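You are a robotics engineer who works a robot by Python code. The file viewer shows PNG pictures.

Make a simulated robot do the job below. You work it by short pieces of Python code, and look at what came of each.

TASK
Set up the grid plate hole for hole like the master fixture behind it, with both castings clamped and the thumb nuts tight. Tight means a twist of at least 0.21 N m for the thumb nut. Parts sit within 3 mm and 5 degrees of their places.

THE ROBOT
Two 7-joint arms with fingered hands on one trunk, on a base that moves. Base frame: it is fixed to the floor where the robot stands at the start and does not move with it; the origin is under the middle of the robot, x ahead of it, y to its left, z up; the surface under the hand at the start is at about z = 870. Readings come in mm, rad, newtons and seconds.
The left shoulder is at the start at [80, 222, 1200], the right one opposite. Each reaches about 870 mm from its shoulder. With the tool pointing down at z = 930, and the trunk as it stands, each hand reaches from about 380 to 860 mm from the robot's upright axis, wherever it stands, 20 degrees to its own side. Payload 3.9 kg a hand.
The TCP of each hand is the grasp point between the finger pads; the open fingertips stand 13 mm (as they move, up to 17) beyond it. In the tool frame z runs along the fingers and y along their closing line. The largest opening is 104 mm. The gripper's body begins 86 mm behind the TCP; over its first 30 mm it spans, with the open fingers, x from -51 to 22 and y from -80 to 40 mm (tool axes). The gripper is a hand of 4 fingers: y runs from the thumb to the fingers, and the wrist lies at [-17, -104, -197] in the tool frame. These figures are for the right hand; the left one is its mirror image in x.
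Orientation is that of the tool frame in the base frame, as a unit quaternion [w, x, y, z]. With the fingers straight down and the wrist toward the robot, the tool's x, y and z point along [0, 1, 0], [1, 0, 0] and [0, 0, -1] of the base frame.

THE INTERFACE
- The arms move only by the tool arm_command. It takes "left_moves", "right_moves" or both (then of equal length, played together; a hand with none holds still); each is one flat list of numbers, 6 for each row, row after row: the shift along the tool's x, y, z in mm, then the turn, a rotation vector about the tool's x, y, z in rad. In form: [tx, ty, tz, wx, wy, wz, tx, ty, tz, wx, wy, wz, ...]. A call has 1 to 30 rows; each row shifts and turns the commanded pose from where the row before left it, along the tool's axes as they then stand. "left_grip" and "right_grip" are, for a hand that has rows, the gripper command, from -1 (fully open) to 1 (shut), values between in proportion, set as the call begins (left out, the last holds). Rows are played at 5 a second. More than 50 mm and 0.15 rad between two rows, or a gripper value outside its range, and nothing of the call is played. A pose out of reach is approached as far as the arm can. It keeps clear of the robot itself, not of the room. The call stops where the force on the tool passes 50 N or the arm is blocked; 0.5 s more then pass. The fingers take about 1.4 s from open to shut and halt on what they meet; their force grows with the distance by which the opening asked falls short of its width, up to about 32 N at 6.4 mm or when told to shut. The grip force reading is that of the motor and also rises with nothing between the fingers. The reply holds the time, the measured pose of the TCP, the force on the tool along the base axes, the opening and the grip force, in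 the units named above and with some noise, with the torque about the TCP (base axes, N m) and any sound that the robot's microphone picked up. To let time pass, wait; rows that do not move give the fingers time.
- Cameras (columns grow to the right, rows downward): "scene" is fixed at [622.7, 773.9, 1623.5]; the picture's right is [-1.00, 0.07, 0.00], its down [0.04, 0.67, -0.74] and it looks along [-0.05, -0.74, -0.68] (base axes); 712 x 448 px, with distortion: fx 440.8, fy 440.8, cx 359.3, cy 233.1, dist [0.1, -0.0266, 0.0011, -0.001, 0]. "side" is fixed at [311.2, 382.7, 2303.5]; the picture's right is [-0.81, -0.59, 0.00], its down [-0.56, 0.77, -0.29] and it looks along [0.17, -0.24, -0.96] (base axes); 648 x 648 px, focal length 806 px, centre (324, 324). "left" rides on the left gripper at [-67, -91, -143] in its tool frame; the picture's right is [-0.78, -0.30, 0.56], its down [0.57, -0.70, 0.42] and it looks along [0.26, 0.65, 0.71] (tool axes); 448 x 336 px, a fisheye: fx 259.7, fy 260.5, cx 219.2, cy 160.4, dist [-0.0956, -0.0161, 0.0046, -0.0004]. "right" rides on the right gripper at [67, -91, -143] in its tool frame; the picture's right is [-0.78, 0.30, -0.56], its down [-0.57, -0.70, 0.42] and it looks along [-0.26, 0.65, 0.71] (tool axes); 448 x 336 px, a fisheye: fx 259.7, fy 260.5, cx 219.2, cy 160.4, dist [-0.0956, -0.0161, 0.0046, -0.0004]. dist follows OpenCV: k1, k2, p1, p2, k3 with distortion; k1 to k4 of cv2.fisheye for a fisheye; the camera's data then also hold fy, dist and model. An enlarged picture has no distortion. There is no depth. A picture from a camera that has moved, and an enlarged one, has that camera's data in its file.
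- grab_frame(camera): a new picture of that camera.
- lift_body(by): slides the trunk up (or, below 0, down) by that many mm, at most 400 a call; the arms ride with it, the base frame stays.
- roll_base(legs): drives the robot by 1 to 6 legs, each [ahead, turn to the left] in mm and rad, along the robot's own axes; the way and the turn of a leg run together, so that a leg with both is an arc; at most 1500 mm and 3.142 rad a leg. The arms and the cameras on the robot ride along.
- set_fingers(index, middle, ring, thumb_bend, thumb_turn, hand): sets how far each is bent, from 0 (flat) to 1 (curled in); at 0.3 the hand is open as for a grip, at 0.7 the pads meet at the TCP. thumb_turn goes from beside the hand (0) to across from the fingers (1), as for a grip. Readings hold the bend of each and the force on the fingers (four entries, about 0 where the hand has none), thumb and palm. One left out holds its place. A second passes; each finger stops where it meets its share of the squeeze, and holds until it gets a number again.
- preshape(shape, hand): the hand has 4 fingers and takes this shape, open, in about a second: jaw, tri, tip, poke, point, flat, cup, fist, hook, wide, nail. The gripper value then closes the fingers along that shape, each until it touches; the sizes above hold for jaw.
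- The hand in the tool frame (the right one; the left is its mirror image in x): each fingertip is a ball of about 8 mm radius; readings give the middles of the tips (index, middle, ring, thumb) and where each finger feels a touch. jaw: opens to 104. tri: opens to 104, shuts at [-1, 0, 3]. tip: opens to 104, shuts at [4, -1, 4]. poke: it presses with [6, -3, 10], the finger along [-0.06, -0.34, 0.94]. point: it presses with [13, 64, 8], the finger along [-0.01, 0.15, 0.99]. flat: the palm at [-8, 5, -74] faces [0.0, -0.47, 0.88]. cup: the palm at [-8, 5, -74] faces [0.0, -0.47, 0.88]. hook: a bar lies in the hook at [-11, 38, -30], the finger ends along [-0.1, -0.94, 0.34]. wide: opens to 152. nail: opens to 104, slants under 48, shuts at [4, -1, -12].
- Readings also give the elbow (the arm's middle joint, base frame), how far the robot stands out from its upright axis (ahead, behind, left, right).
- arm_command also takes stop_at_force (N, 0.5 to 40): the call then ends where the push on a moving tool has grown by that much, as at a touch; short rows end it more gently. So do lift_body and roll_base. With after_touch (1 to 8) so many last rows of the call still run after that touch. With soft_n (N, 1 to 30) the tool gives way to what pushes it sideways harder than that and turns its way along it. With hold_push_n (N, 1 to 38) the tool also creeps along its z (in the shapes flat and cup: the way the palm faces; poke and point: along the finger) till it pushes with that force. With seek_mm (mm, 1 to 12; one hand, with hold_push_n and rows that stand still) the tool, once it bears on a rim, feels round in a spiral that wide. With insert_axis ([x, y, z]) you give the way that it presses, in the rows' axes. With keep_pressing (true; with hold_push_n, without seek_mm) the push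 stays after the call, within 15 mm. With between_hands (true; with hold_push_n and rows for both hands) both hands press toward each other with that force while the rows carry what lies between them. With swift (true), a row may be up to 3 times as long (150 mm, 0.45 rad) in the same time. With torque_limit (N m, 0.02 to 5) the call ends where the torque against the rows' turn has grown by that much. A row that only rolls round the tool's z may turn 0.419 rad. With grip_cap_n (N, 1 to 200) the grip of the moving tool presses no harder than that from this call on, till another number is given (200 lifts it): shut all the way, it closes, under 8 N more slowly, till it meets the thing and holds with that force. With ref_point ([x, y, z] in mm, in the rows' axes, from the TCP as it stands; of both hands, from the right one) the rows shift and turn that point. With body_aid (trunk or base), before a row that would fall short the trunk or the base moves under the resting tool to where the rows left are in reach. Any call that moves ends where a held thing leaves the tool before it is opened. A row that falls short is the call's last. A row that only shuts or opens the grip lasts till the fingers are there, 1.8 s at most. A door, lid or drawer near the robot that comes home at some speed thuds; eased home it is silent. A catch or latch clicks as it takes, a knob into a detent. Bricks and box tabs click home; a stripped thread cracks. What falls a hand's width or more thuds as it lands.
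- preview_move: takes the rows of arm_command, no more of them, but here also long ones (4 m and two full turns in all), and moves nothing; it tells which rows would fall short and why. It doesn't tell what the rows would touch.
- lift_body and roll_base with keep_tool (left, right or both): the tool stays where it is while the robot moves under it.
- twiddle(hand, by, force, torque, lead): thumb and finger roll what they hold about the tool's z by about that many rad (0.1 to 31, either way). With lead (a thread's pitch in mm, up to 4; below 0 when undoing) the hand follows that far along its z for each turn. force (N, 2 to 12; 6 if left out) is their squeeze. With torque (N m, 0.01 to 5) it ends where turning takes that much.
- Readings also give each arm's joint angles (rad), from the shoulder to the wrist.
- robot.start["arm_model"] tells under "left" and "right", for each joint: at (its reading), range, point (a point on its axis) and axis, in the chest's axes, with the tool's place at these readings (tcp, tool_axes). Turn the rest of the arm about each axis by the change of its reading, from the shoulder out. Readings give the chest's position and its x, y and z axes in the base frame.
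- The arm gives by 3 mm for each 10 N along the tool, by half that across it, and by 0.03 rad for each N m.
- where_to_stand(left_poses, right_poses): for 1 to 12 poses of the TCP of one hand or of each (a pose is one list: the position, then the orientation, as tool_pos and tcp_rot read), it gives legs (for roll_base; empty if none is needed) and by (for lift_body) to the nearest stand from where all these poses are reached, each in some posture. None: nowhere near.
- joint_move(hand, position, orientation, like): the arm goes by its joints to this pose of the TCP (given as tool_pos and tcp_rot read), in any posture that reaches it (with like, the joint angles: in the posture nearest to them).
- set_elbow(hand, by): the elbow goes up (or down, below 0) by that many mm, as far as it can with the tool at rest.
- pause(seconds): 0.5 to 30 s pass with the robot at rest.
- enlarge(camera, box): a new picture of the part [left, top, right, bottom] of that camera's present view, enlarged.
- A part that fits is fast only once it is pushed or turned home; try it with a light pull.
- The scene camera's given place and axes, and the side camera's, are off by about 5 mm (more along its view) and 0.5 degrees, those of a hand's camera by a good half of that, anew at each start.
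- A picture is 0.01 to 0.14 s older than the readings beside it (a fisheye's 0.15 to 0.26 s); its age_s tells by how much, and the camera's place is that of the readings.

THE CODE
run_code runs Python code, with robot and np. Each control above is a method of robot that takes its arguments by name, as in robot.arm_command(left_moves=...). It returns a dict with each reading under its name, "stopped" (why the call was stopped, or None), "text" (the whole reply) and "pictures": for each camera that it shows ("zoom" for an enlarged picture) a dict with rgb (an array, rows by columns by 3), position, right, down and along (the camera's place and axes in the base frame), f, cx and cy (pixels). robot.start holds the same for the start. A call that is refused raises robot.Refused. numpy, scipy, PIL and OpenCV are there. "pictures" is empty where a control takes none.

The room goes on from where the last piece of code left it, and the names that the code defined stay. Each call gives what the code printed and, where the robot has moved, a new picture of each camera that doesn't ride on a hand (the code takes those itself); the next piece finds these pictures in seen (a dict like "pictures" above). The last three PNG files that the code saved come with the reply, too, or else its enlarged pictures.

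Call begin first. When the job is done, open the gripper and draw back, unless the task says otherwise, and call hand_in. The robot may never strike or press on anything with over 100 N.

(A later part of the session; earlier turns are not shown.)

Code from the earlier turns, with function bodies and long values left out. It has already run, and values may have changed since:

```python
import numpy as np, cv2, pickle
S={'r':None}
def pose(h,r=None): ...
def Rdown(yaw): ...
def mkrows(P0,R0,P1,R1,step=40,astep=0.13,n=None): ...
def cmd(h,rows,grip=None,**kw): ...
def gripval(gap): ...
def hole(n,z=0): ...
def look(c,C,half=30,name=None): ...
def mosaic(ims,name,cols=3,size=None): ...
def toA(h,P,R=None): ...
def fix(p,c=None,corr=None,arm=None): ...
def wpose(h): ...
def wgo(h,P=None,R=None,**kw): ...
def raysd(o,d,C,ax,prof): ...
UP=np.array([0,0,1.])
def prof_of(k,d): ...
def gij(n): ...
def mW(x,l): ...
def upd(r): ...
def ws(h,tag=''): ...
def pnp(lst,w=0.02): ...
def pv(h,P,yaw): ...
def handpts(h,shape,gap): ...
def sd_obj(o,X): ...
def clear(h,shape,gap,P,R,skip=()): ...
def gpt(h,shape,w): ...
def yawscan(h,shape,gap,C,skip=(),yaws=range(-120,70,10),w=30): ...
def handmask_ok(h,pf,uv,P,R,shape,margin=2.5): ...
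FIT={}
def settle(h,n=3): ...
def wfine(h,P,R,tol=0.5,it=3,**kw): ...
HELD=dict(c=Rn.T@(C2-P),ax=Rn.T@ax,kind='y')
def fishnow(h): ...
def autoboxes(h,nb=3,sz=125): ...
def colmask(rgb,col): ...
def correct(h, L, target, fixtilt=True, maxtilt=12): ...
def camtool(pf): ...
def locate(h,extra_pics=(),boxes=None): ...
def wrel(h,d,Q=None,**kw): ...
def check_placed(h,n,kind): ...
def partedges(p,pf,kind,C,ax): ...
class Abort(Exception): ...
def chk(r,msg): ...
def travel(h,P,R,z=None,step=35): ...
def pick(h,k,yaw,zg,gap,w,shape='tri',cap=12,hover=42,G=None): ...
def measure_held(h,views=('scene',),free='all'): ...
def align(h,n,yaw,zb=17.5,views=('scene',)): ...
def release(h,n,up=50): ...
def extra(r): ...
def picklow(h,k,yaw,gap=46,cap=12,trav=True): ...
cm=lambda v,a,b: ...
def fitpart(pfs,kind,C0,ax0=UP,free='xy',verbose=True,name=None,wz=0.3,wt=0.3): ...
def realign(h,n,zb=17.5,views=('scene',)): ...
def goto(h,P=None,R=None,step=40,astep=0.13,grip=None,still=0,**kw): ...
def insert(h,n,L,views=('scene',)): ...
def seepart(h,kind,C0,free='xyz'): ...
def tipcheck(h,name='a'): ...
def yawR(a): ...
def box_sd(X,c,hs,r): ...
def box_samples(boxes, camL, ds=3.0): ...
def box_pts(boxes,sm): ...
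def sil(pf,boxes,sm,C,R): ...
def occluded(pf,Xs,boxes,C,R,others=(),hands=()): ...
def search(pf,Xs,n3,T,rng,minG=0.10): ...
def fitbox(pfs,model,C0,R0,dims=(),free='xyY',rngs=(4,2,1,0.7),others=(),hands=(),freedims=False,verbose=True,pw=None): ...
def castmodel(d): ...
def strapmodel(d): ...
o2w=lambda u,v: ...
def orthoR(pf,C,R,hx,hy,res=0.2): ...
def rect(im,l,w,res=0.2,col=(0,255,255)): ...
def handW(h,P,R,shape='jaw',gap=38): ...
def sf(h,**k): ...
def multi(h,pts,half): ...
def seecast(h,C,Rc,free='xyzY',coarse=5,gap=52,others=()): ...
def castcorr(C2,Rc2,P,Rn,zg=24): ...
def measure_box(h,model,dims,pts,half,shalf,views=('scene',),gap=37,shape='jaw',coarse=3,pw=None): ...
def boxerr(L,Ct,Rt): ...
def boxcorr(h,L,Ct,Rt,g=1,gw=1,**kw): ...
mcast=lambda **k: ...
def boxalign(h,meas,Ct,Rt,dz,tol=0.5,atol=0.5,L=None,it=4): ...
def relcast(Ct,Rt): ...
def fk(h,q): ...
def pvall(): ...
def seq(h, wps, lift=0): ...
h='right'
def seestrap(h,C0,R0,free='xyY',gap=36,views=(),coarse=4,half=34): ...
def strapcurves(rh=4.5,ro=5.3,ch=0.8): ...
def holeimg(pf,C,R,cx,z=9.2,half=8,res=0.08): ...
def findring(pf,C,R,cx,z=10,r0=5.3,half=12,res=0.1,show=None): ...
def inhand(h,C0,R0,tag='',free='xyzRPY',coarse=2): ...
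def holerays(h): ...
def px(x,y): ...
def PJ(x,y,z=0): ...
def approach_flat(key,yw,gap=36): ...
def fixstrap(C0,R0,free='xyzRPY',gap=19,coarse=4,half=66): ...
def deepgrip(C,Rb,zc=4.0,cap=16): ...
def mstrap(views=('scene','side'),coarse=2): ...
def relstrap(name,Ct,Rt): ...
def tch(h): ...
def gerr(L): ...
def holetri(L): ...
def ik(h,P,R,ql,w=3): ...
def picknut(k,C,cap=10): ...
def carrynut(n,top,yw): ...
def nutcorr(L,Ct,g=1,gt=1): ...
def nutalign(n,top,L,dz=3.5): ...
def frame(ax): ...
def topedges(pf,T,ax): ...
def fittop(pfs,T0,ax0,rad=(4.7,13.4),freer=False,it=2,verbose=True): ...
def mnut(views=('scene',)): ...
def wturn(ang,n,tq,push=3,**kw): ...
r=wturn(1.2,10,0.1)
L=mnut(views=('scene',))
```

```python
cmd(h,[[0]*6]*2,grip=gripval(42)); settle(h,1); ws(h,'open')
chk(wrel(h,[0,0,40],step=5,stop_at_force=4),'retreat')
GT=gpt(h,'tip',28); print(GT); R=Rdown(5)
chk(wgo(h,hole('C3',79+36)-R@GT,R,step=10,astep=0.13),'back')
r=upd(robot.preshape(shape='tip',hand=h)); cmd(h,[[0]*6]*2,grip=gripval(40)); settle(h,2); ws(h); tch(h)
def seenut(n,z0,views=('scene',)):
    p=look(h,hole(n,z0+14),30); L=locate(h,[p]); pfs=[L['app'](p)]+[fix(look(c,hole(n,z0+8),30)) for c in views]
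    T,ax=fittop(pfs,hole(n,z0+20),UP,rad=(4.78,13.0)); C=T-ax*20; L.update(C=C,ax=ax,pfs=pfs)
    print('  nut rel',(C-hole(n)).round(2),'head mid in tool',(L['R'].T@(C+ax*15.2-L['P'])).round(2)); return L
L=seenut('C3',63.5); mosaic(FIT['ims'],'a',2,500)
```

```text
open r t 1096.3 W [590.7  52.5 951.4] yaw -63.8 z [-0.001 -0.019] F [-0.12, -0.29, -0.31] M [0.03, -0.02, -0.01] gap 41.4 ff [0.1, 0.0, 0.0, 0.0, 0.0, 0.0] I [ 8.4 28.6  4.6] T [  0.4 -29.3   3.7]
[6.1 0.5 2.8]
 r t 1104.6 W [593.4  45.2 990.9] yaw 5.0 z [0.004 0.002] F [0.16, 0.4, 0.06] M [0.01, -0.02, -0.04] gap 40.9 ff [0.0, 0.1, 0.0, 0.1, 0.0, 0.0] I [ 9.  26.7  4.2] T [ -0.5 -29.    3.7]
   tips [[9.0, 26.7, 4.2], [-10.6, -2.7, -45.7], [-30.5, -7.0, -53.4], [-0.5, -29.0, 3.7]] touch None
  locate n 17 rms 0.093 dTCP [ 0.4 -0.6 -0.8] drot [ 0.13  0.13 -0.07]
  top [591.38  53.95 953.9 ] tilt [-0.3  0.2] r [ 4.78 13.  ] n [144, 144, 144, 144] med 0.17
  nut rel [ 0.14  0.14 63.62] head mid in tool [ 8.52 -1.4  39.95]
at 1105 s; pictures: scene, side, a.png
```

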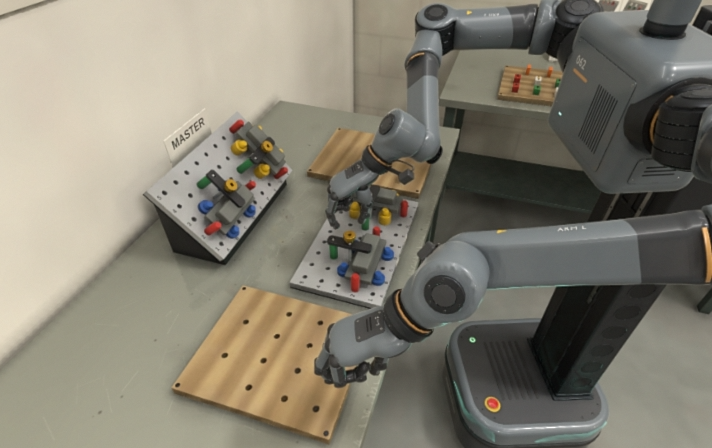

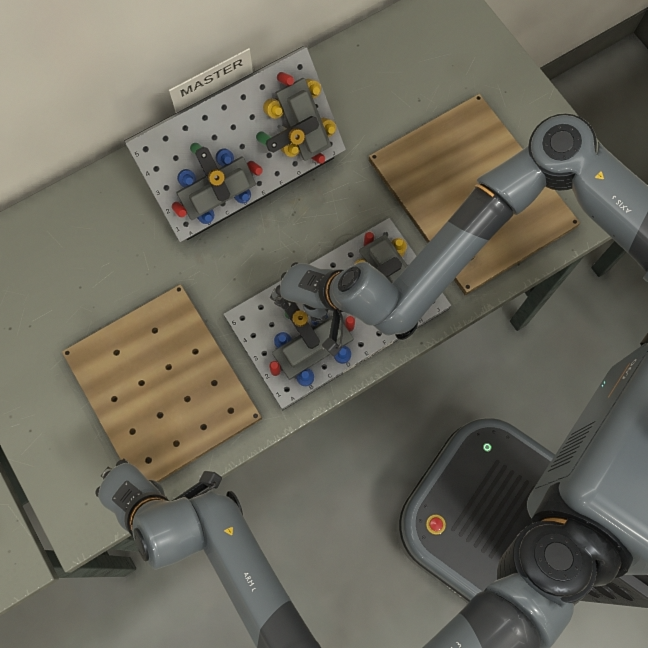

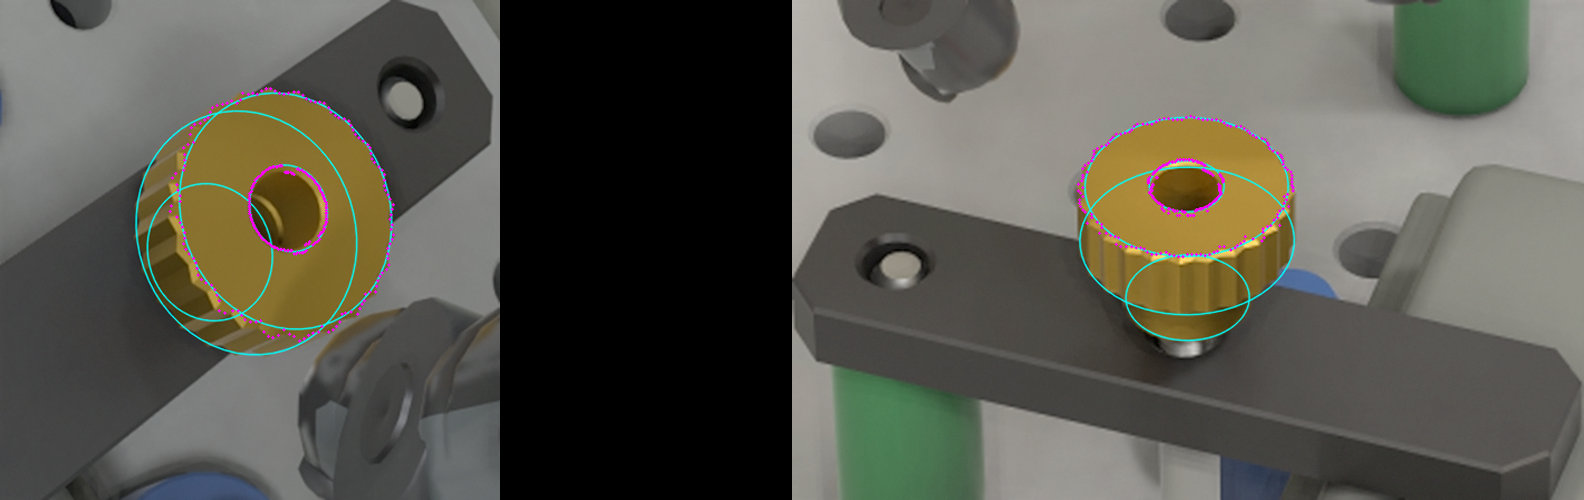

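```python
def centre_on(n,z0,L,G=None):
    G=GT if G is None else G
    for it in range(4):
        d=hole(n,L['C'][2]-hole(n)[2]+15.2)-(L['P']+L['R']@G); print('  d',d)
        if np.linalg.norm(d[:2])<0.6 and abs(d[2])<0.9: break
        if np.linalg.norm(d[:2])>7: raise Abort('far')
        if d[2]<-10:
            wrel(h,[d[0],d[1],0],step=3,still=1); chk(wrel(h,[0,0,d[2]+1],step=4,stop_at_force=3),'down'); settle(h,2)
        else:
            g=1 if np.linalg.norm(d)>1.8 else 0.6; chk(wrel(h,d*g,step=1.5,still=3),'fine')
        L=seenut(n,z0)
    return L
L=centre_on('C3',63.6,L)
r=upd(robot.twiddle(hand=h,by=6.28,force=6,torque=0.1,lead=1.25)); ws(h,'tw'); tch(h); print({k:v for k,v in r.items() if not k.startswith(('left','right','chest','pictures','text'))})
L=seenut('C3',62.5); mosaic(FIT['ims'],'a',2,500)
```

```text
d [ -2.026   2.186 -37.153]
  locate n 13 rms 0.087 dTCP [ 1.2 -0.6 -0.3] drot [ 0.22  0.11 -0.06]
  top [591.44  53.82 953.8 ] tilt [-0.1 -0. ] r [ 4.78 13.  ] n [144, 144, 144, 143] med 0.14
  nut rel [ 0.14  0.09 63.53] head mid in tool [5.27 0.95 3.22]
  d [ 0.404 -0.871 -0.421]
  locate n 13 rms 0.072 dTCP [ 0.2 -0.9 -0.8] drot [ 0.26  0.16 -0.02]
  top [591.44  53.87 953.86] tilt [-0.1 -0.1] r [ 4.78 13.  ] n [144, 144, 144, 144] med 0.14
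  nut rel [ 0.13  0.15 63.58] head mid in tool [6.23 0.89 3.09]
  d [ 0.262  0.021 -0.286]
  >> fingers rolled: 6.283 | strokes: 7
tw r t 1161.8 W [591.5  54.8 952.1] yaw -55.9 z [-0.01  -0.003] F [0.89, 0.45, 0.37] M [0.03, 0.01, 0.0] gap 28.5 ff [0.0, 0.1, 0.0, 0.1, 0.0, 0.0] I [ 8.5 21.9  4.8] T [ -0.3 -24.2   3.1]
   tips [[8.5, 21.9, 4.8], [-10.6, -4.2, -46.2], [-30.5, -7.0, -53.4], [-0.3, -24.2, 3.1]] touch None
{'stopped': None, 'clock': 1161.8, 'trunk travel left (down, up)': [-715.0, 225.0], 'robot x, y, heading': [2.5, -2.5, 0.001], 'stands out': [663.0, 235.0, 563.0, 288.0], 'fingers rolled': 6.283, 'strokes': 7}
  locate n 12 rms 0.059 dTCP [-0.6  0.2 -0.3] drot [-0.15 -0.52  0.14]
  top [591.46  55.7  954.41] tilt [-0.7 -0.9] r [ 4.78 13.  ] n [120, 109, 92, 81] med 0.15
  nut rel [ 0.38  2.28 64.13] head mid in tool [ 1.48 -0.52  1.67]
at 1162 s; pictures: scene, side, a.png
```

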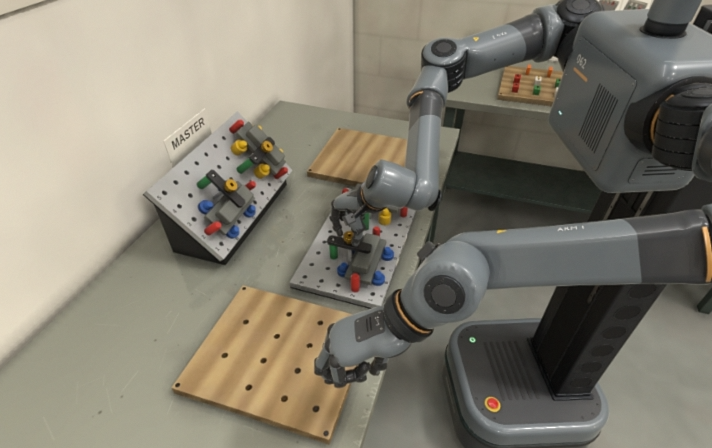

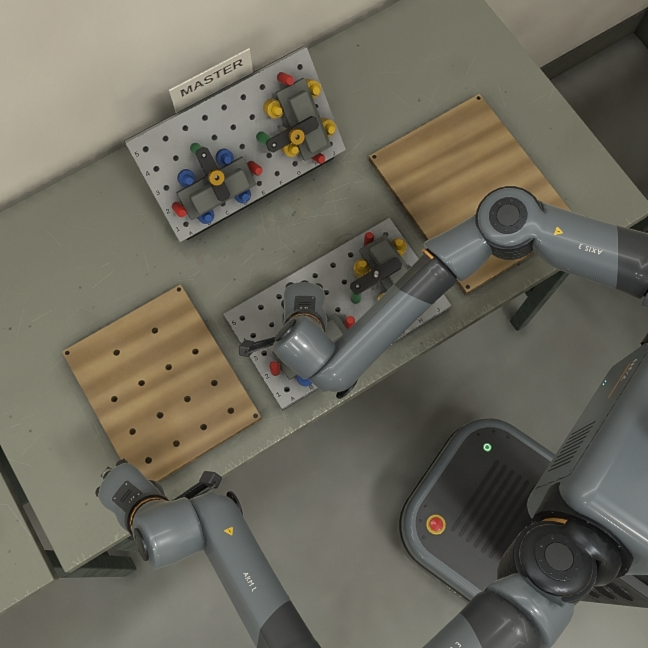

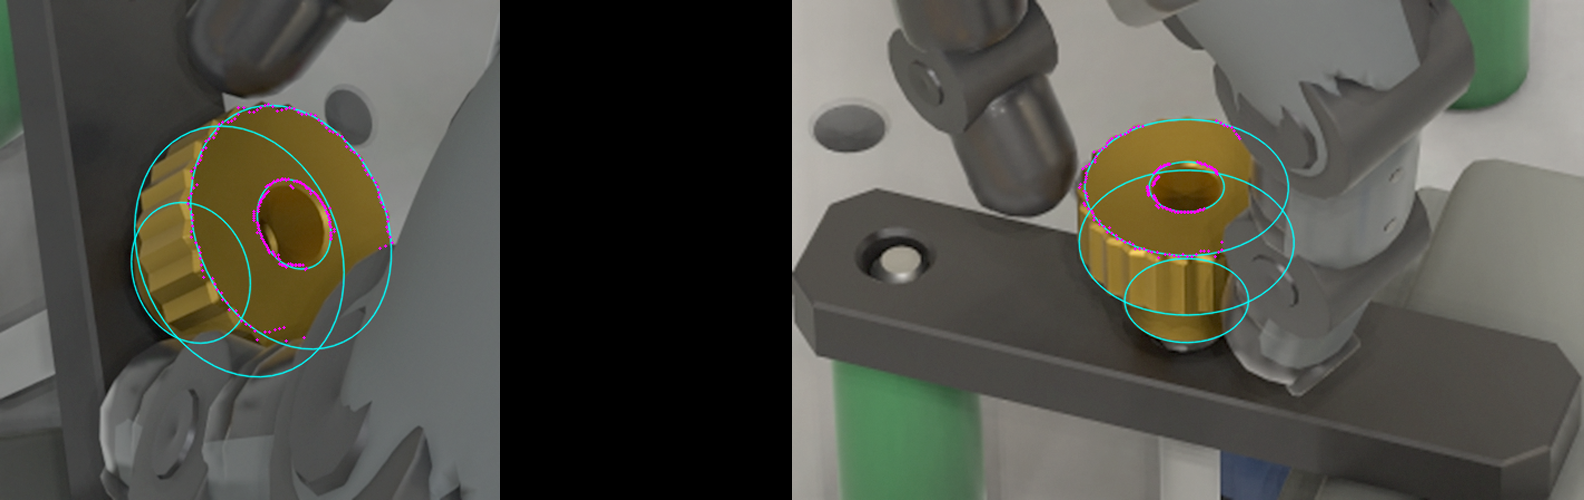

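```python
def yawback(n,yw,G,gap=42):
    cmd(h,[[0]*6]*2,grip=gripval(gap)); P,R=wpose(h); y0=np.degrees(np.arctan2(R[1,1],R[0,1])); Gp=P+R@G
    k=max(1,int(np.ceil(abs(yw-y0)/12))); rows=[]; Pa,Ra=pose(h)
    for i in range(1,k+1):
        Ri=Rdown(y0+(yw-y0)*i/k); Pi=Gp+(np.r_[hole(n)[:2],Gp[2]]-Gp)*i/k-Ri@G; Pb,Rb_=toA(h,Pi,Ri); rows+=mkrows(Pa,Ra,Pb,Rb_,step=40,astep=0.14); Pa,Ra=Pb,Rb_
    r=cmd(h,rows+[[0]*6]*2); chk(r,'yawback'); return r
yawback('C3',10,np.array([4,0,2.8])); ws(h)
L=seenut('C3',62.3); mosaic(FIT['ims'],'a',2,500)
```

```text
r t 1165.8 W [591.6  49.  951.8] yaw 10.1 z [-0.002 -0.009] F [-0.11, 0.04, -0.33] M [0.0, -0.01, 0.0] gap 41.8 ff [0.0, 0.0, 0.0, 0.1, 0.0, 0.1] I [ 8.9 28.1  3.7] T [ -0.6 -30.    3.1]
  locate n 14 rms 0.106 dTCP [ 0.6 -1.6 -0.6] drot [0.19 0.17 0.04]
  top [591.43  53.89 952.75] tilt [-0.2 -0.1] r [ 4.78 13.  ] n [144, 144, 144, 144] med 0.13
  nut rel [ 0.16  0.17 62.47] head mid in tool [ 6.65 -0.78  3.87]
at 1166 s; pictures: scene, side, a.png
```

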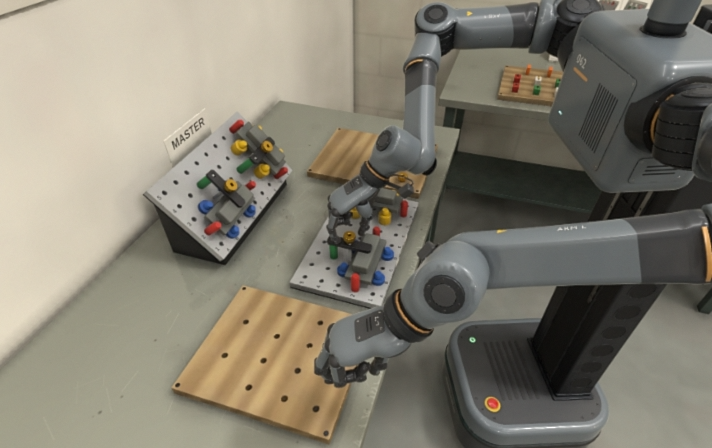

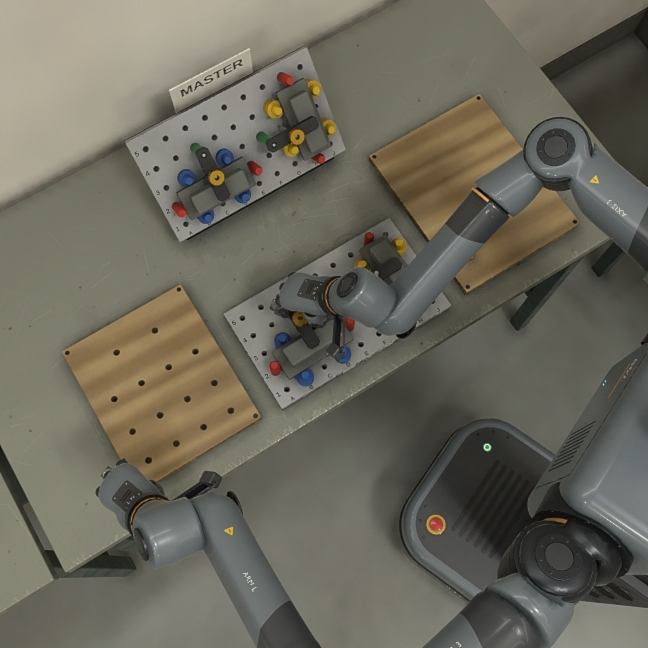

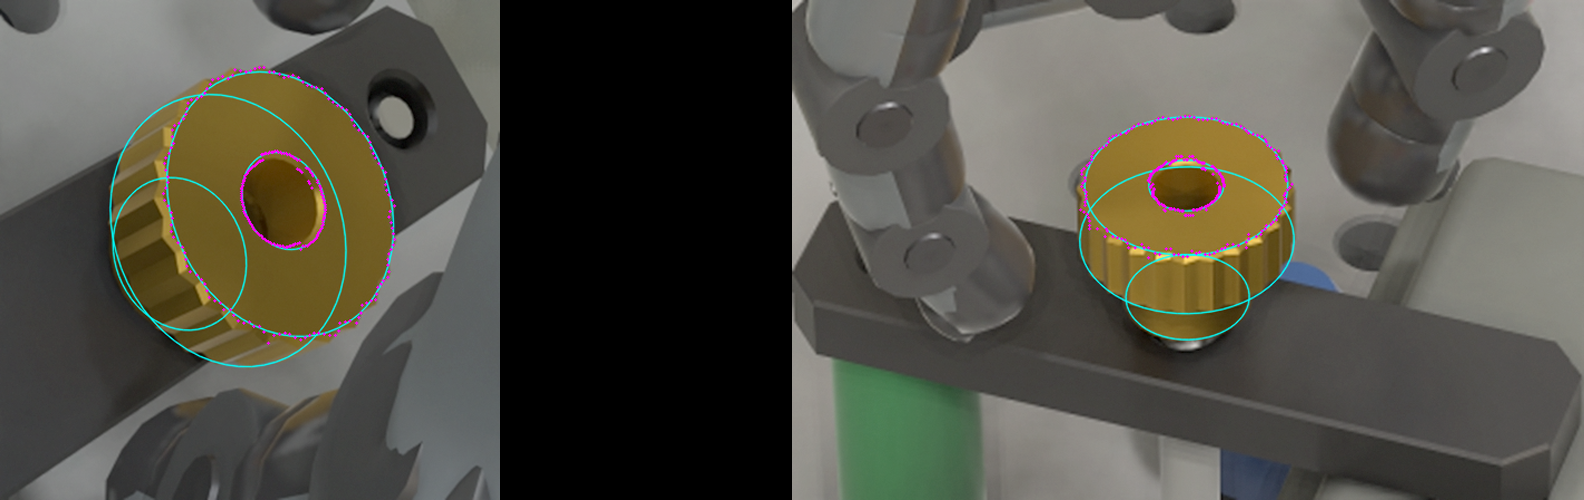

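```python
L=centre_on('C3',62.4,L,G=np.array([5.5,0.3,3.0]))
import time; t0=time.time()
r=upd(robot.twiddle(hand=h,by=26,force=6,torque=0.12,lead=1.25)); ws(h,'tw'); tch(h); print(time.time()-t0)
yawback('C3',10,np.array([4,0,2.8])); ws(h)
L=seenut('C3',58.5); mosaic(FIT['ims'],'a',2,500)
```

```text
d [-1.388  0.785 -0.864]
  locate n 14 rms 0.105 dTCP [ 1.7 -0.1 -0.4] drot [0.12 0.21 0.07]
  top [591.41  53.9  952.75] tilt [-0.1 -0. ] r [ 4.78 13.  ] n [144, 144, 144, 143] med 0.14
  nut rel [ 0.13  0.17 62.47] head mid in tool [ 5.25 -0.09  3.09]
  d [-0.44  -0.484 -0.084]
  locate n 14 rms 0.098 dTCP [ 1.7 -0.2 -0.4] drot [0.13 0.21 0.06]
  top [591.41  53.86 952.72] tilt [-0.2 -0.1] r [ 4.78 13.  ] n [144, 144, 144, 143] med 0.14
  nut rel [ 0.15  0.14 62.44] head mid in tool [ 5.31 -0.12  3.18]
  d [-0.483 -0.382 -0.179]
  locate n 9 rms 0.081 dTCP [ 1.  -0.7 -0.4] drot [ 0.11 -0.02  0.02]
  top [591.28  53.75 952.52] tilt [-0.3 -0.2] r [ 4.78 13.  ] n [144, 144, 144, 143] med 0.20
  nut rel [ 0.06  0.07 62.25] head mid in tool [5.88 1.07 3.03]
  d [ 0.715  0.484 -0.034]
  locate n 14 rms 0.102 dTCP [ 0.5 -0.6 -1.4] drot [0.07 0.43 0.03]
  top [591.43  53.91 952.77] tilt [-0.  -0.1] r [ 4.78 13.  ] n [144, 144, 144, 143] med 0.14
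  nut rel [ 0.11  0.2  62.5 ] head mid in tool [ 6.19 -0.37  2.76]
  >> fingers rolled: 9.948 | strokes: 8
tw r t 1232.6 W [592.6  50.  948.1] yaw -72.6 z [-0.003 -0.001] F [-0.13, 0.35, -0.11] M [0.02, -0.01, 0.03] gap 34.9 ff [0.0, 0.1, 0.1, 0.0, 0.0, 0.0] I [ 8.3 23.8  3.7] T [ -0.3 -25.8   3. ]
   tips [[8.3, 23.8, 3.7], [-10.6, -4.2, -46.2], [-30.5, -7.0, -53.4], [-0.3, -25.8, 3.0]] touch None
55.11954379081726
 r t 1236.8 W [590.3  48.6 947.3] yaw 9.7 z [-0.004  0.001] F [-0.27, -0.05, -0.04] M [0.0, -0.01, -0.02] gap 41.2 ff [0.0, 0.0, 0.0, 0.1, 0.1, 0.1] I [ 9.1 27.8  4.4] T [ -0.2 -29.7   3.4]
  locate n 14 rms 0.078 dTCP [ 0.7 -0.6 -1. ] drot [0.21 0.18 0.17]
  top [591.39  53.83 950.89] tilt [-0.2 -0.1] r [ 4.78 13.  ] n [144, 144, 144, 144] med 0.15
  nut rel [ 0.12  0.11 60.61] head mid in tool [5.87 0.5  0.74]
at 1237 s; pictures: scene, side, a.png
```

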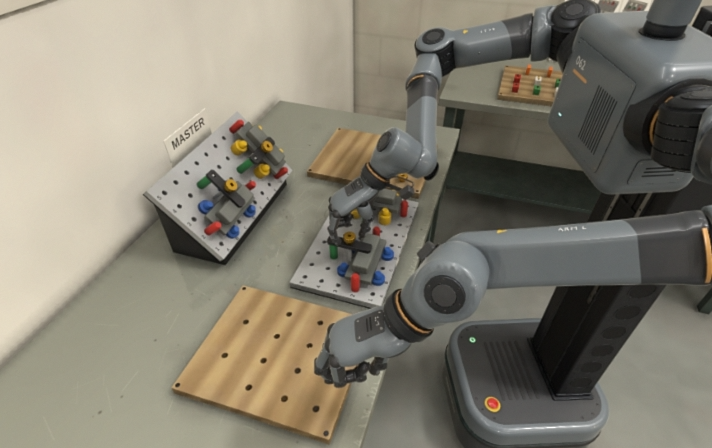

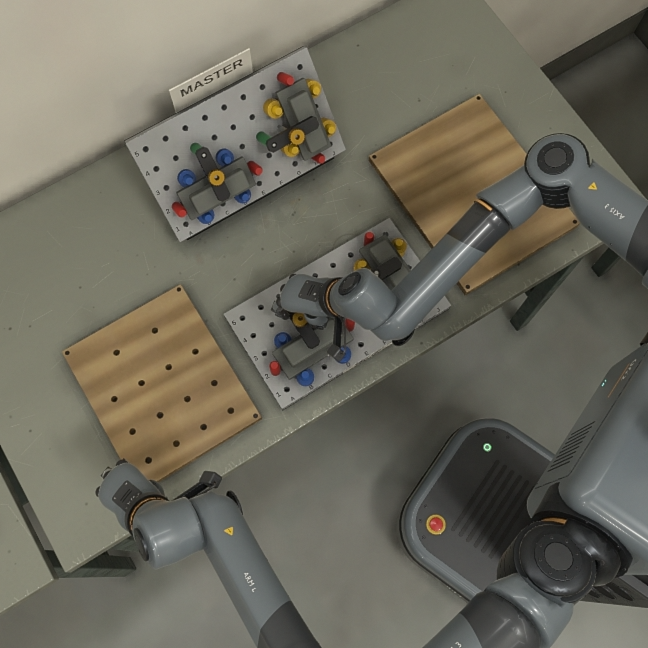

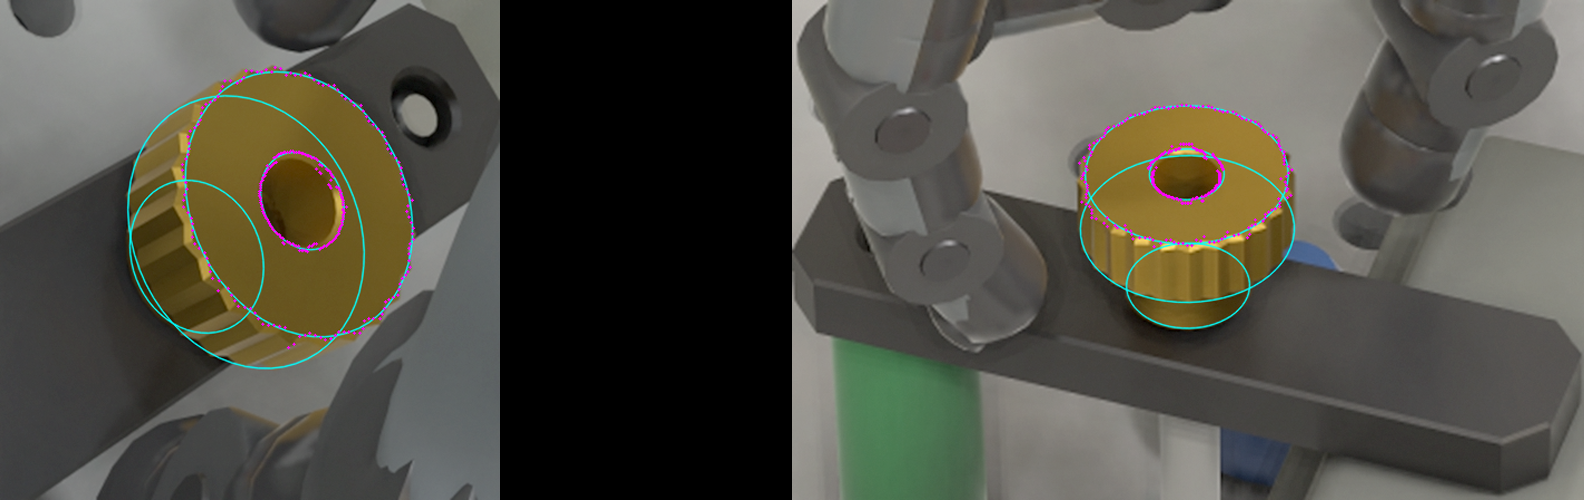

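```python
def centre_on(n,z0,L,G=None,tol=0.9):
    G=GT if G is None else G
    for it in range(4):
        d=hole(n,L['C'][2]-hole(n)[2]+15.2)-(L['P']+L['R']@G); print('  d',d)
        if np.linalg.norm(d[:2])<tol and abs(d[2])<1.0: break
        if np.linalg.norm(d[:2])>7: raise Abort('far')
        if d[2]<-10:
            wrel(h,[d[0],d[1],0],step=3,still=1); chk(wrel(h,[0,0,d[2]+1],step=4,stop_at_force=3),'down'); settle(h,2)
        else:
            g=1 if np.linalg.norm(d)>1.8 else 0.6; chk(wrel(h,d*g,step=1.5,still=3),'fine')
        L=seenut(n,z0)
    return L
def rundown(n,L,yw=10,by=20,tq=0.12):
    z0=L['C'][2]-hole(n)[2]
    L=centre_on(n,z0,L,G=np.array([5.5,0.3,3.2]))
    r=upd(robot.twiddle(hand=h,by=by,force=6,torque=tq,lead=1.25)); ws(h,'tw'); print(r['stopped'],r.get('fingers rolled'),r.get('strokes'))
    yawback(n,yw,np.array([4,0,2.8]))
    L=seenut(n,z0-r.get('fingers rolled',0)/5.2); mosaic(FIT['ims'],'a',2,500); return L,r
L,r=rundown('C3',L)
```

```text
d [0.072 0.297 2.458]
  locate n 13 rms 0.085 dTCP [ 1.1 -1.8 -0.2] drot [0.16 0.11 0.04]
  top [591.43  53.87 950.97] tilt [-0.1 -0. ] r [ 4.78 13.  ] n [144, 144, 144, 144] med 0.13
  nut rel [ 0.14  0.14 60.69] head mid in tool [ 4.88 -0.23  2.58]
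  d [-0.525 -0.841  0.615]
  locate n 14 rms 0.087 dTCP [ 0.7 -0.2 -0.5] drot [ 0.22  0.2  -0.  ]
  top [591.42  53.88 950.96] tilt [-0.1 -0.1] r [ 4.78 13.  ] n [144, 144, 144, 144] med 0.14
  nut rel [ 0.13  0.16 60.68] head mid in tool [4.38 0.2  3.71]
  d [-0.014 -1.265 -0.52 ]
  locate n 14 rms 0.088 dTCP [ 0.8 -0.9 -0.6] drot [0.19 0.19 0.08]
  top [591.45  53.85 950.96] tilt [-0. -0.] r [ 4.78 13.  ] n [144, 144, 144, 144] med 0.13
  nut rel [ 0.13  0.12 60.68] head mid in tool [5.14 0.34 3.52]
  d [-0.022 -0.463 -0.327]
  >> fingers rolled: 11.659 | strokes: 7 | stopped: the twist at the wrist rose to the torque asked for
tw r t 1304.2 W [590.2  51.8 948.3] yaw 108.5 z [-0.013 -0.004] F [-0.73, -0.51, 0.05] M [0.01, 0.0, -0.04] gap 33.3 ff [0.0, 0.0, 0.1, 0.1, 0.0, 0.0] I [10.  23.2  4.4] T [ -0.9 -24.6   3.2]
the twist at the wrist rose to the torque asked for 11.659 7
  locate n 14 rms 0.067 dTCP [ 1.5 -0.6 -1. ] drot [0.34 0.22 0.11]
  top [591.44  53.86 949.09] tilt [-0.1 -0.2] r [ 4.78 13.  ] n [144, 144, 144, 144] med 0.13
  nut rel [ 0.15  0.18 58.81] head mid in tool [ 3.83 -0.04  4.74]
at 1309 s; pictures: scene, side, a.png
```

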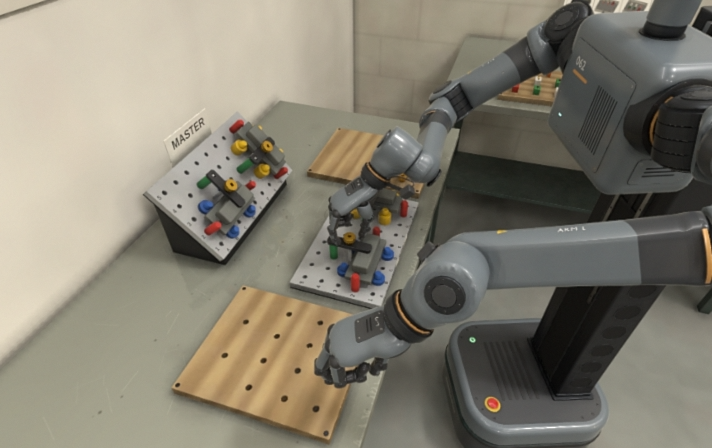

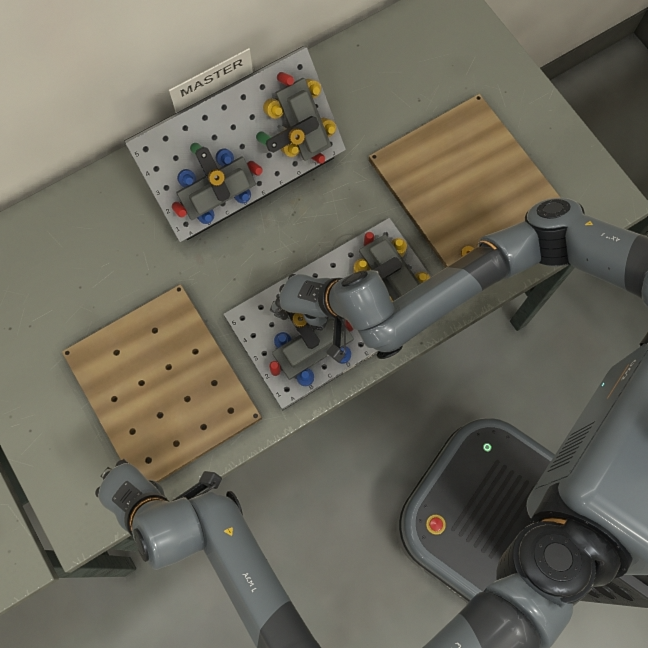

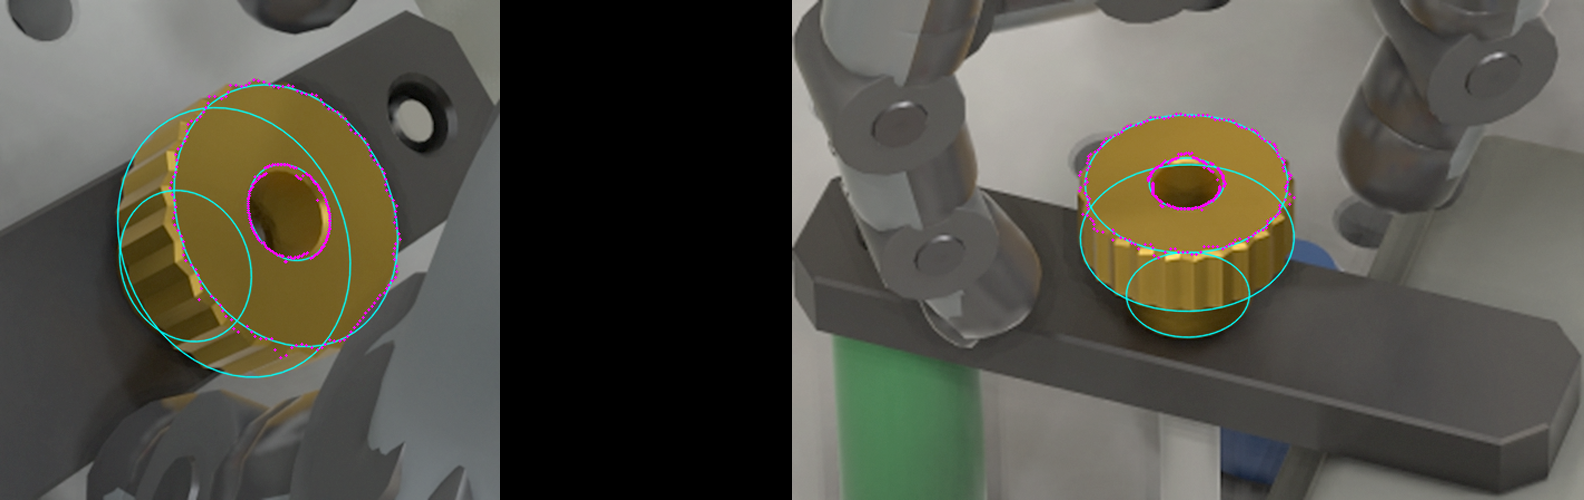

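```python
def totri(n,z0,yw=15):
    chk(wrel(h,[0,0,35],step=6,stop_at_force=4),'retreat')
    r=upd(robot.preshape(shape='tri',hand=h)); cmd(h,[[0]*6]*2,grip=gripval(42))
    G3_=np.array([1.1,-0.3,2.6]); chk(wgo(h,hole(n,z0+15.2+33)-Rdown(yw)@G3_,Rdown(yw),step=5,still=2),'x')
    L=seenut(n,z0); L=centre_on(n,z0,L,G=G3_); return L
def twist(n=6):
    M=[];F=[]
    for i in range(n):
        r=upd(robot.pause(seconds=0.5)); M.append(r[h+'_moment']); F.append(r.get(h+'_mean force',r[h+'_wrist_force']))
    M=np.array(M); F=np.mean(F,0); P,R=pose(h); arm=R@np.array([1.1,-0.3,0])/1000
    return M.mean(0)[2]-np.cross(arm,F)[2],M[:,2].std(),F
L=totri('C3',58.8)
m0=twist(8); print('free',m0)
cmd(h,[[0]*6]*3,grip=1,grip_cap_n=24); settle(h,2); ws(h,'shut'); tch(h); print(twist(4))
HELD.update(c=np.array([1.1,-0.3,17.6]),ax=np.array([0,0,-1.]))
for k in range(12):
    r=wturn(0.06,3,0.12,push=0); t=twist(2); P,R=wpose(h)
    print(k,'yaw %.1f'%np.degrees(np.arctan2(R[1,1],R[0,1])),'T %.3f'%(t[0]-m0[0]),t[2],r['stopped'],S['r'][h+'_finger forces'])
    if t[0]-m0[0]>0.2: break
mosaic([look('scene',hole('C3',68),35),look(h,hole('C3',72),35)],'a',2,450)
```

```text
locate n 11 rms 0.059 dTCP [ 1.8 -1.1 -1. ] drot [ 0.03  0.11 -0.01]
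  top [591.38  53.64 948.84] tilt [-0.3  0.1] r [ 4.78 13.  ] n [133, 117, 144, 144] med 0.14
  nut rel [ 0.15 -0.14 58.56] head mid in tool [ 2.38 -2.98 34.9 ]
  d [ -3.249   0.501 -32.274]
  locate n 9 rms 0.047 dTCP [ 1.  -1.3 -1.3] drot [0.17 0.31 0.02]
  top [591.39  53.53 948.77] tilt [-0.2 -0.1] r [ 4.78 13.  ] n [114, 110, 144, 144] med 0.13
  nut rel [ 0.14 -0.19 58.5 ] head mid in tool [-0.44 -0.22  2.96]
  d [ 0.385 -1.272 -0.363]
  locate n 9 rms 0.053 dTCP [ 2.2 -1.1 -1.1] drot [0.09 0.2  0.12]
  top [591.4   53.49 948.73] tilt [-0.3 -0.1] r [ 4.78 13.  ] n [126, 115, 144, 144] med 0.13
  nut rel [ 0.16 -0.23 58.45] head mid in tool [ 1.07 -0.05  2.81]
  d [ 0.161  0.278 -0.21 ]
free (np.float64(-0.00010978642570646496), np.float64(0.012247448713915891), array([-0.079, -0.056, -0.054]))
shut r t 1325.1 W [590.2  54.  946.8] yaw 14.7 z [-0.006 -0.005] F [-0.65, 0.95, 0.01] M [0.06, 0.0, 0.01] gap 16.7 ff [12.2, 10.1, 0.1, 0.0, 21.5, 0.0] I [ 7.7 15.6  4.5] T [ -0.2 -19.7   3.1]
   tips [[7.7, 15.6, 4.5], [-11.0, 16.2, 4.1], [-29.9, -4.5, -64.2], [-0.2, -19.7, 3.1]] touch [[5.5, 11.8, 3.5], [-9.4, 11.4, 3.5], None, [0.7, -14.2, 2.8]]
(np.float64(0.01718202627650172), np.float64(0.02165063509461097), array([-1.077,  1.315,  0.033]))
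0 yaw 11.7 T 0.106 [-0.01   2.14   0.415] None [14.1, 10.5, 0.0, 0.1, 22.7, 0.1]
1 yaw 8.1 T 0.081 [-0.47   3.325  0.08 ] None [14.1, 10.0, 0.0, 0.0, 22.6, 0.0]
2 yaw 4.7 T 0.118 [-2.59   2.585 -1.135] None [13.0, 9.5, 0.0, 0.1, 23.8, 0.0]
3 yaw 1.2 T 0.106 [ 0.025  3.075 -1.85 ] None [13.5, 10.3, 0.0, 0.0, 22.9, 0.0]
4 yaw -2.3 T 0.120 [-0.915  2.925  0.1  ] None [13.5, 10.3, 0.1, 0.0, 23.4, 0.1]
5 yaw -5.5 T 0.168 [ 1.905  3.055 -0.055] None [15.4, 10.0, 0.0, 0.0, 22.3, 0.1]
6 yaw -9.0 T 0.162 [ 1.465  2.775 -0.05 ] None [15.3, 9.9, 0.1, 0.1, 22.8, 0.0]
7 yaw -12.4 T 0.103 [ 1.91   5.095 -0.33 ] None [15.3, 10.3, 0.0, 0.1, 23.0, 0.0]
8 yaw -16.0 T 0.171 [ 0.86   2.695 -0.125] None [15.3, 9.7, 0.0, 0.0, 22.5, 0.0]
9 yaw -19.3 T 0.174 [ 3.55  2.87 -0.38] None [16.3, 9.9, 0.1, 0.0, 22.0, 0.1]
10 yaw -22.9 T 0.194 [ 3.8    3.225 -1.365] None [16.5, 9.8, 0.0, 0.0, 21.6, 0.0]
11 yaw -26.2 T 0.172 [1.865 3.06  0.19 ] None [15.9, 9.7, 0.0, 0.0, 22.8, 0.0]
at 1349 s; pictures: scene, side, a.png
```

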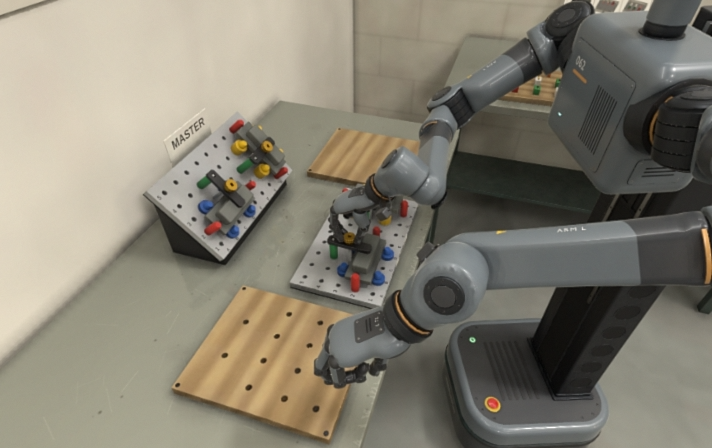

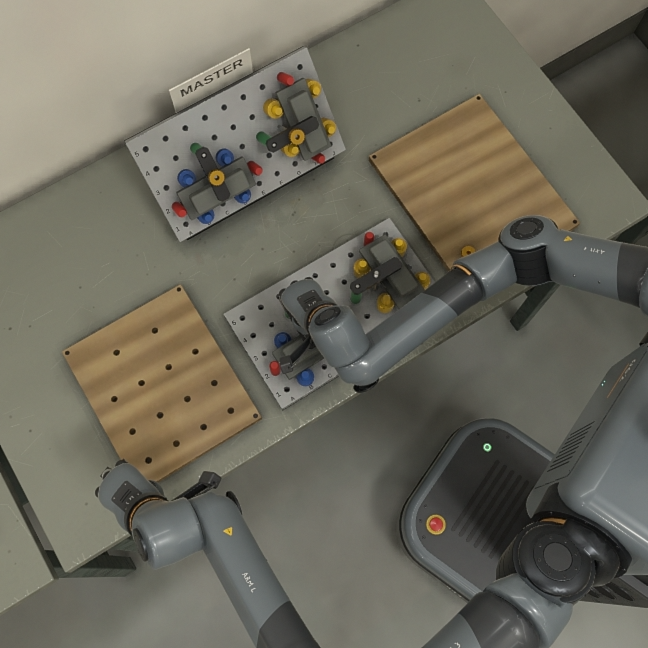

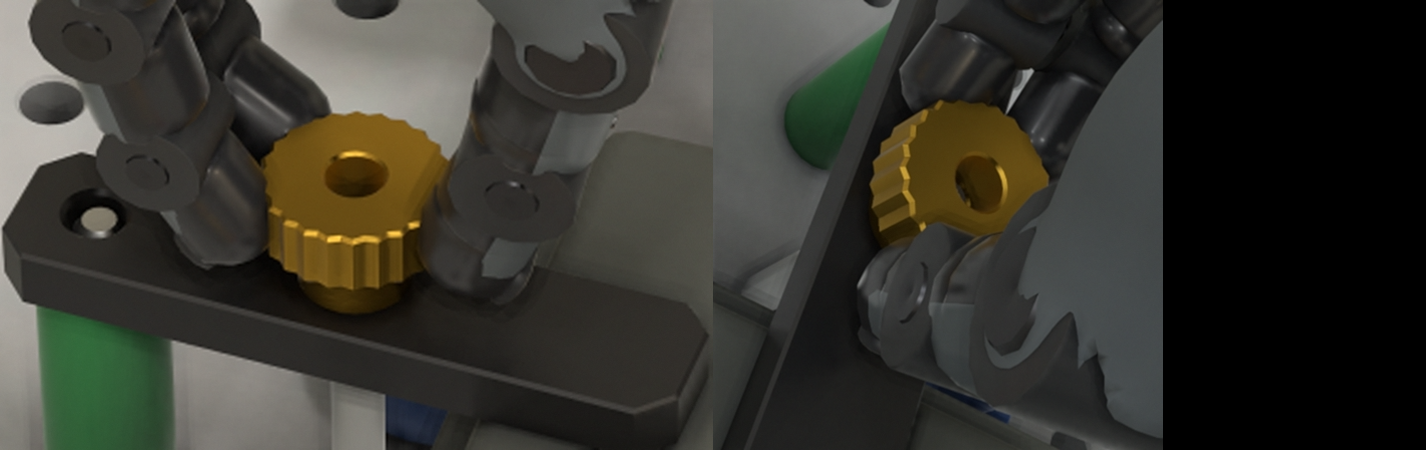

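```python
G3_=np.array([1.1,-0.3,2.6])
def tighten(n,target=0.28,yw=25,steps=14,da=0.09):
    yawback(n,yw,G3_); L=seenut(n,ZSEAT[n]); L=centre_on(n,ZSEAT[n],L,G=G3_)
    m0=twist(8); print('free',m0)
    cmd(h,[[0]*6]*3,grip=1,grip_cap_n=26); settle(h,2); ws(h,'shut'); out=[]
    for k in range(steps):
        r=wturn(da,4,0.36 if k<2 else 0.12,push=0); t=twist(4); P,R=wpose(h); T=t[0]-m0[0]
        print(k,'yaw %.1f'%np.degrees(np.arctan2(R[1,1],R[0,1])),'T %.3f'%T,t[2],r['stopped'],S['r'][h+'_finger forces']); out.append(T)
        if T>target:
            t=twist(8); T=t[0]-m0[0]; print('   confirm %.3f'%T,t[2])
            if T>target-0.01: break
    mosaic([look('scene',hole(n,ZSEAT[n]+10),35),look(h,hole(n,ZSEAT[n]+14),35)],'a',2,450); return out
ZSEAT={'C3':58.3,'G3':72.3}
o=tighten('C3')
```

```text
locate n 9 rms 0.086 dTCP [ 1.3 -0.9 -1.4] drot [0.11 0.3  0.02]
  top [591.39  53.48 948.61] tilt [-0.3  0.1] r [ 4.78 13.  ] n [128, 122, 144, 144] med 0.14
  nut rel [ 0.18 -0.28 58.34] head mid in tool [ 2.18 -1.34  3.22]
  d [-1.495  0.811 -0.605]
  locate n 9 rms 0.079 dTCP [ 1.2 -1.4 -1.5] drot [0.16 0.27 0.03]
  top [591.41  53.43 948.58] tilt [-0.3  0.1] r [ 4.78 13.  ] n [127, 121, 144, 144] med 0.13
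  nut rel [ 0.18 -0.35 58.3 ] head mid in tool [ 1.72 -0.42  2.93]
  d [-0.477  0.837 -0.321]
  locate n 9 rms 0.081 dTCP [ 0.7  0.1 -0.9] drot [0.08 0.25 0.03]
  top [591.42  53.4  948.57] tilt [-0.3  0.2] r [ 4.78 13.  ] n [116, 115, 144, 144] med 0.12
  nut rel [ 0.2  -0.4  58.29] head mid in tool [ 0.63 -0.72  3.02]
  d [-0.31  -0.249 -0.417]
free (np.float64(-0.0014162485395124538), np.float64(0.011659223816361019), array([-0.14 , -0.06 ,  0.007]))
shut r t 1362.0 W [591.6  54.  947.1] yaw 25.0 z [-0.005  0.002] F [-0.26, 0.54, 0.09] M [-0.02, 0.0, -0.02] gap 19.1 ff [7.8, 8.9, 0.0, 0.0, 16.2, 0.1] I [ 8.4 14.7  4. ] T [ -0.2 -19.5   2.8]
0 yaw 20.1 T 0.117 [-1.818 -0.508  0.12 ] None [11.8, 12.1, 0.0, 0.0, 24.9, 0.0]
1 yaw 15.1 T 0.187 [-1.217 -0.99   0.198] None [12.6, 10.8, 0.0, 0.1, 23.7, 0.1]
2 yaw 9.9 T 0.214 [ 1.843  0.958 -0.06 ] None [14.7, 11.6, 0.0, 0.0, 22.7, 0.2]
3 yaw 4.5 T 0.212 [ 1.795 -2.297 -0.175] None [13.8, 13.3, 0.0, 0.1, 23.3, 0.1]
4 yaw -0.7 T 0.046 [ 1.425  2.72  -0.117] None [10.4, 17.4, 0.0, 0.0, 25.7, 0.0]
5 yaw -5.9 T -0.036 [1.507 4.162 0.152] None [10.5, 17.9, 0.0, 0.0, 24.7, 0.0]
6 yaw -10.9 T 0.086 [3.908 5.533 0.005] None [11.7, 17.2, 0.0, 0.1, 22.4, 0.1]
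7 yaw -15.4 T 0.246 [5.857 5.312 0.048] None [13.7, 16.4, 0.0, 0.1, 21.3, 0.1]
8 yaw -20.9 T 0.166 [ 6.795  6.785 -0.095] None [9.2, 19.9, 0.1, 0.0, 23.8, 0.1]
9 yaw -26.2 T 0.150 [ 9.44   9.375 -0.095] None [9.4, 20.8, 0.1, 0.1, 24.4, 0.0]
10 yaw -31.3 T 0.272 [10.035  8.607  0.08 ] None [10.4, 18.8, 0.0, 0.1, 20.0, 0.1]
11 yaw -36.2 T 0.300 [ 8.663  6.708 -0.067] None [11.4, 19.4, 0.1, 0.1, 20.9, 0.0]
   confirm 0.245 [8.57  6.465 0.022]
  >> stopped in row 4 (right hand): the torque grew by the amount asked; the commanded pose is now the measured one
12 yaw -40.1 T 0.198 [ 6.097  5.23  -0.032] stopped in row 4 (right hand): the torque grew by the amount asked; the commanded pose is now the measured one [9.1, 19.5, 0.0, 0.0, 22.5, 0.1]
13 yaw -45.1 T 0.277 [ 7.522  3.867 -0.138] None [9.8, 20.0, 0.0, 0.1, 20.8, 0.0]
at 1411 s; pictures: scene, side, a.png
```

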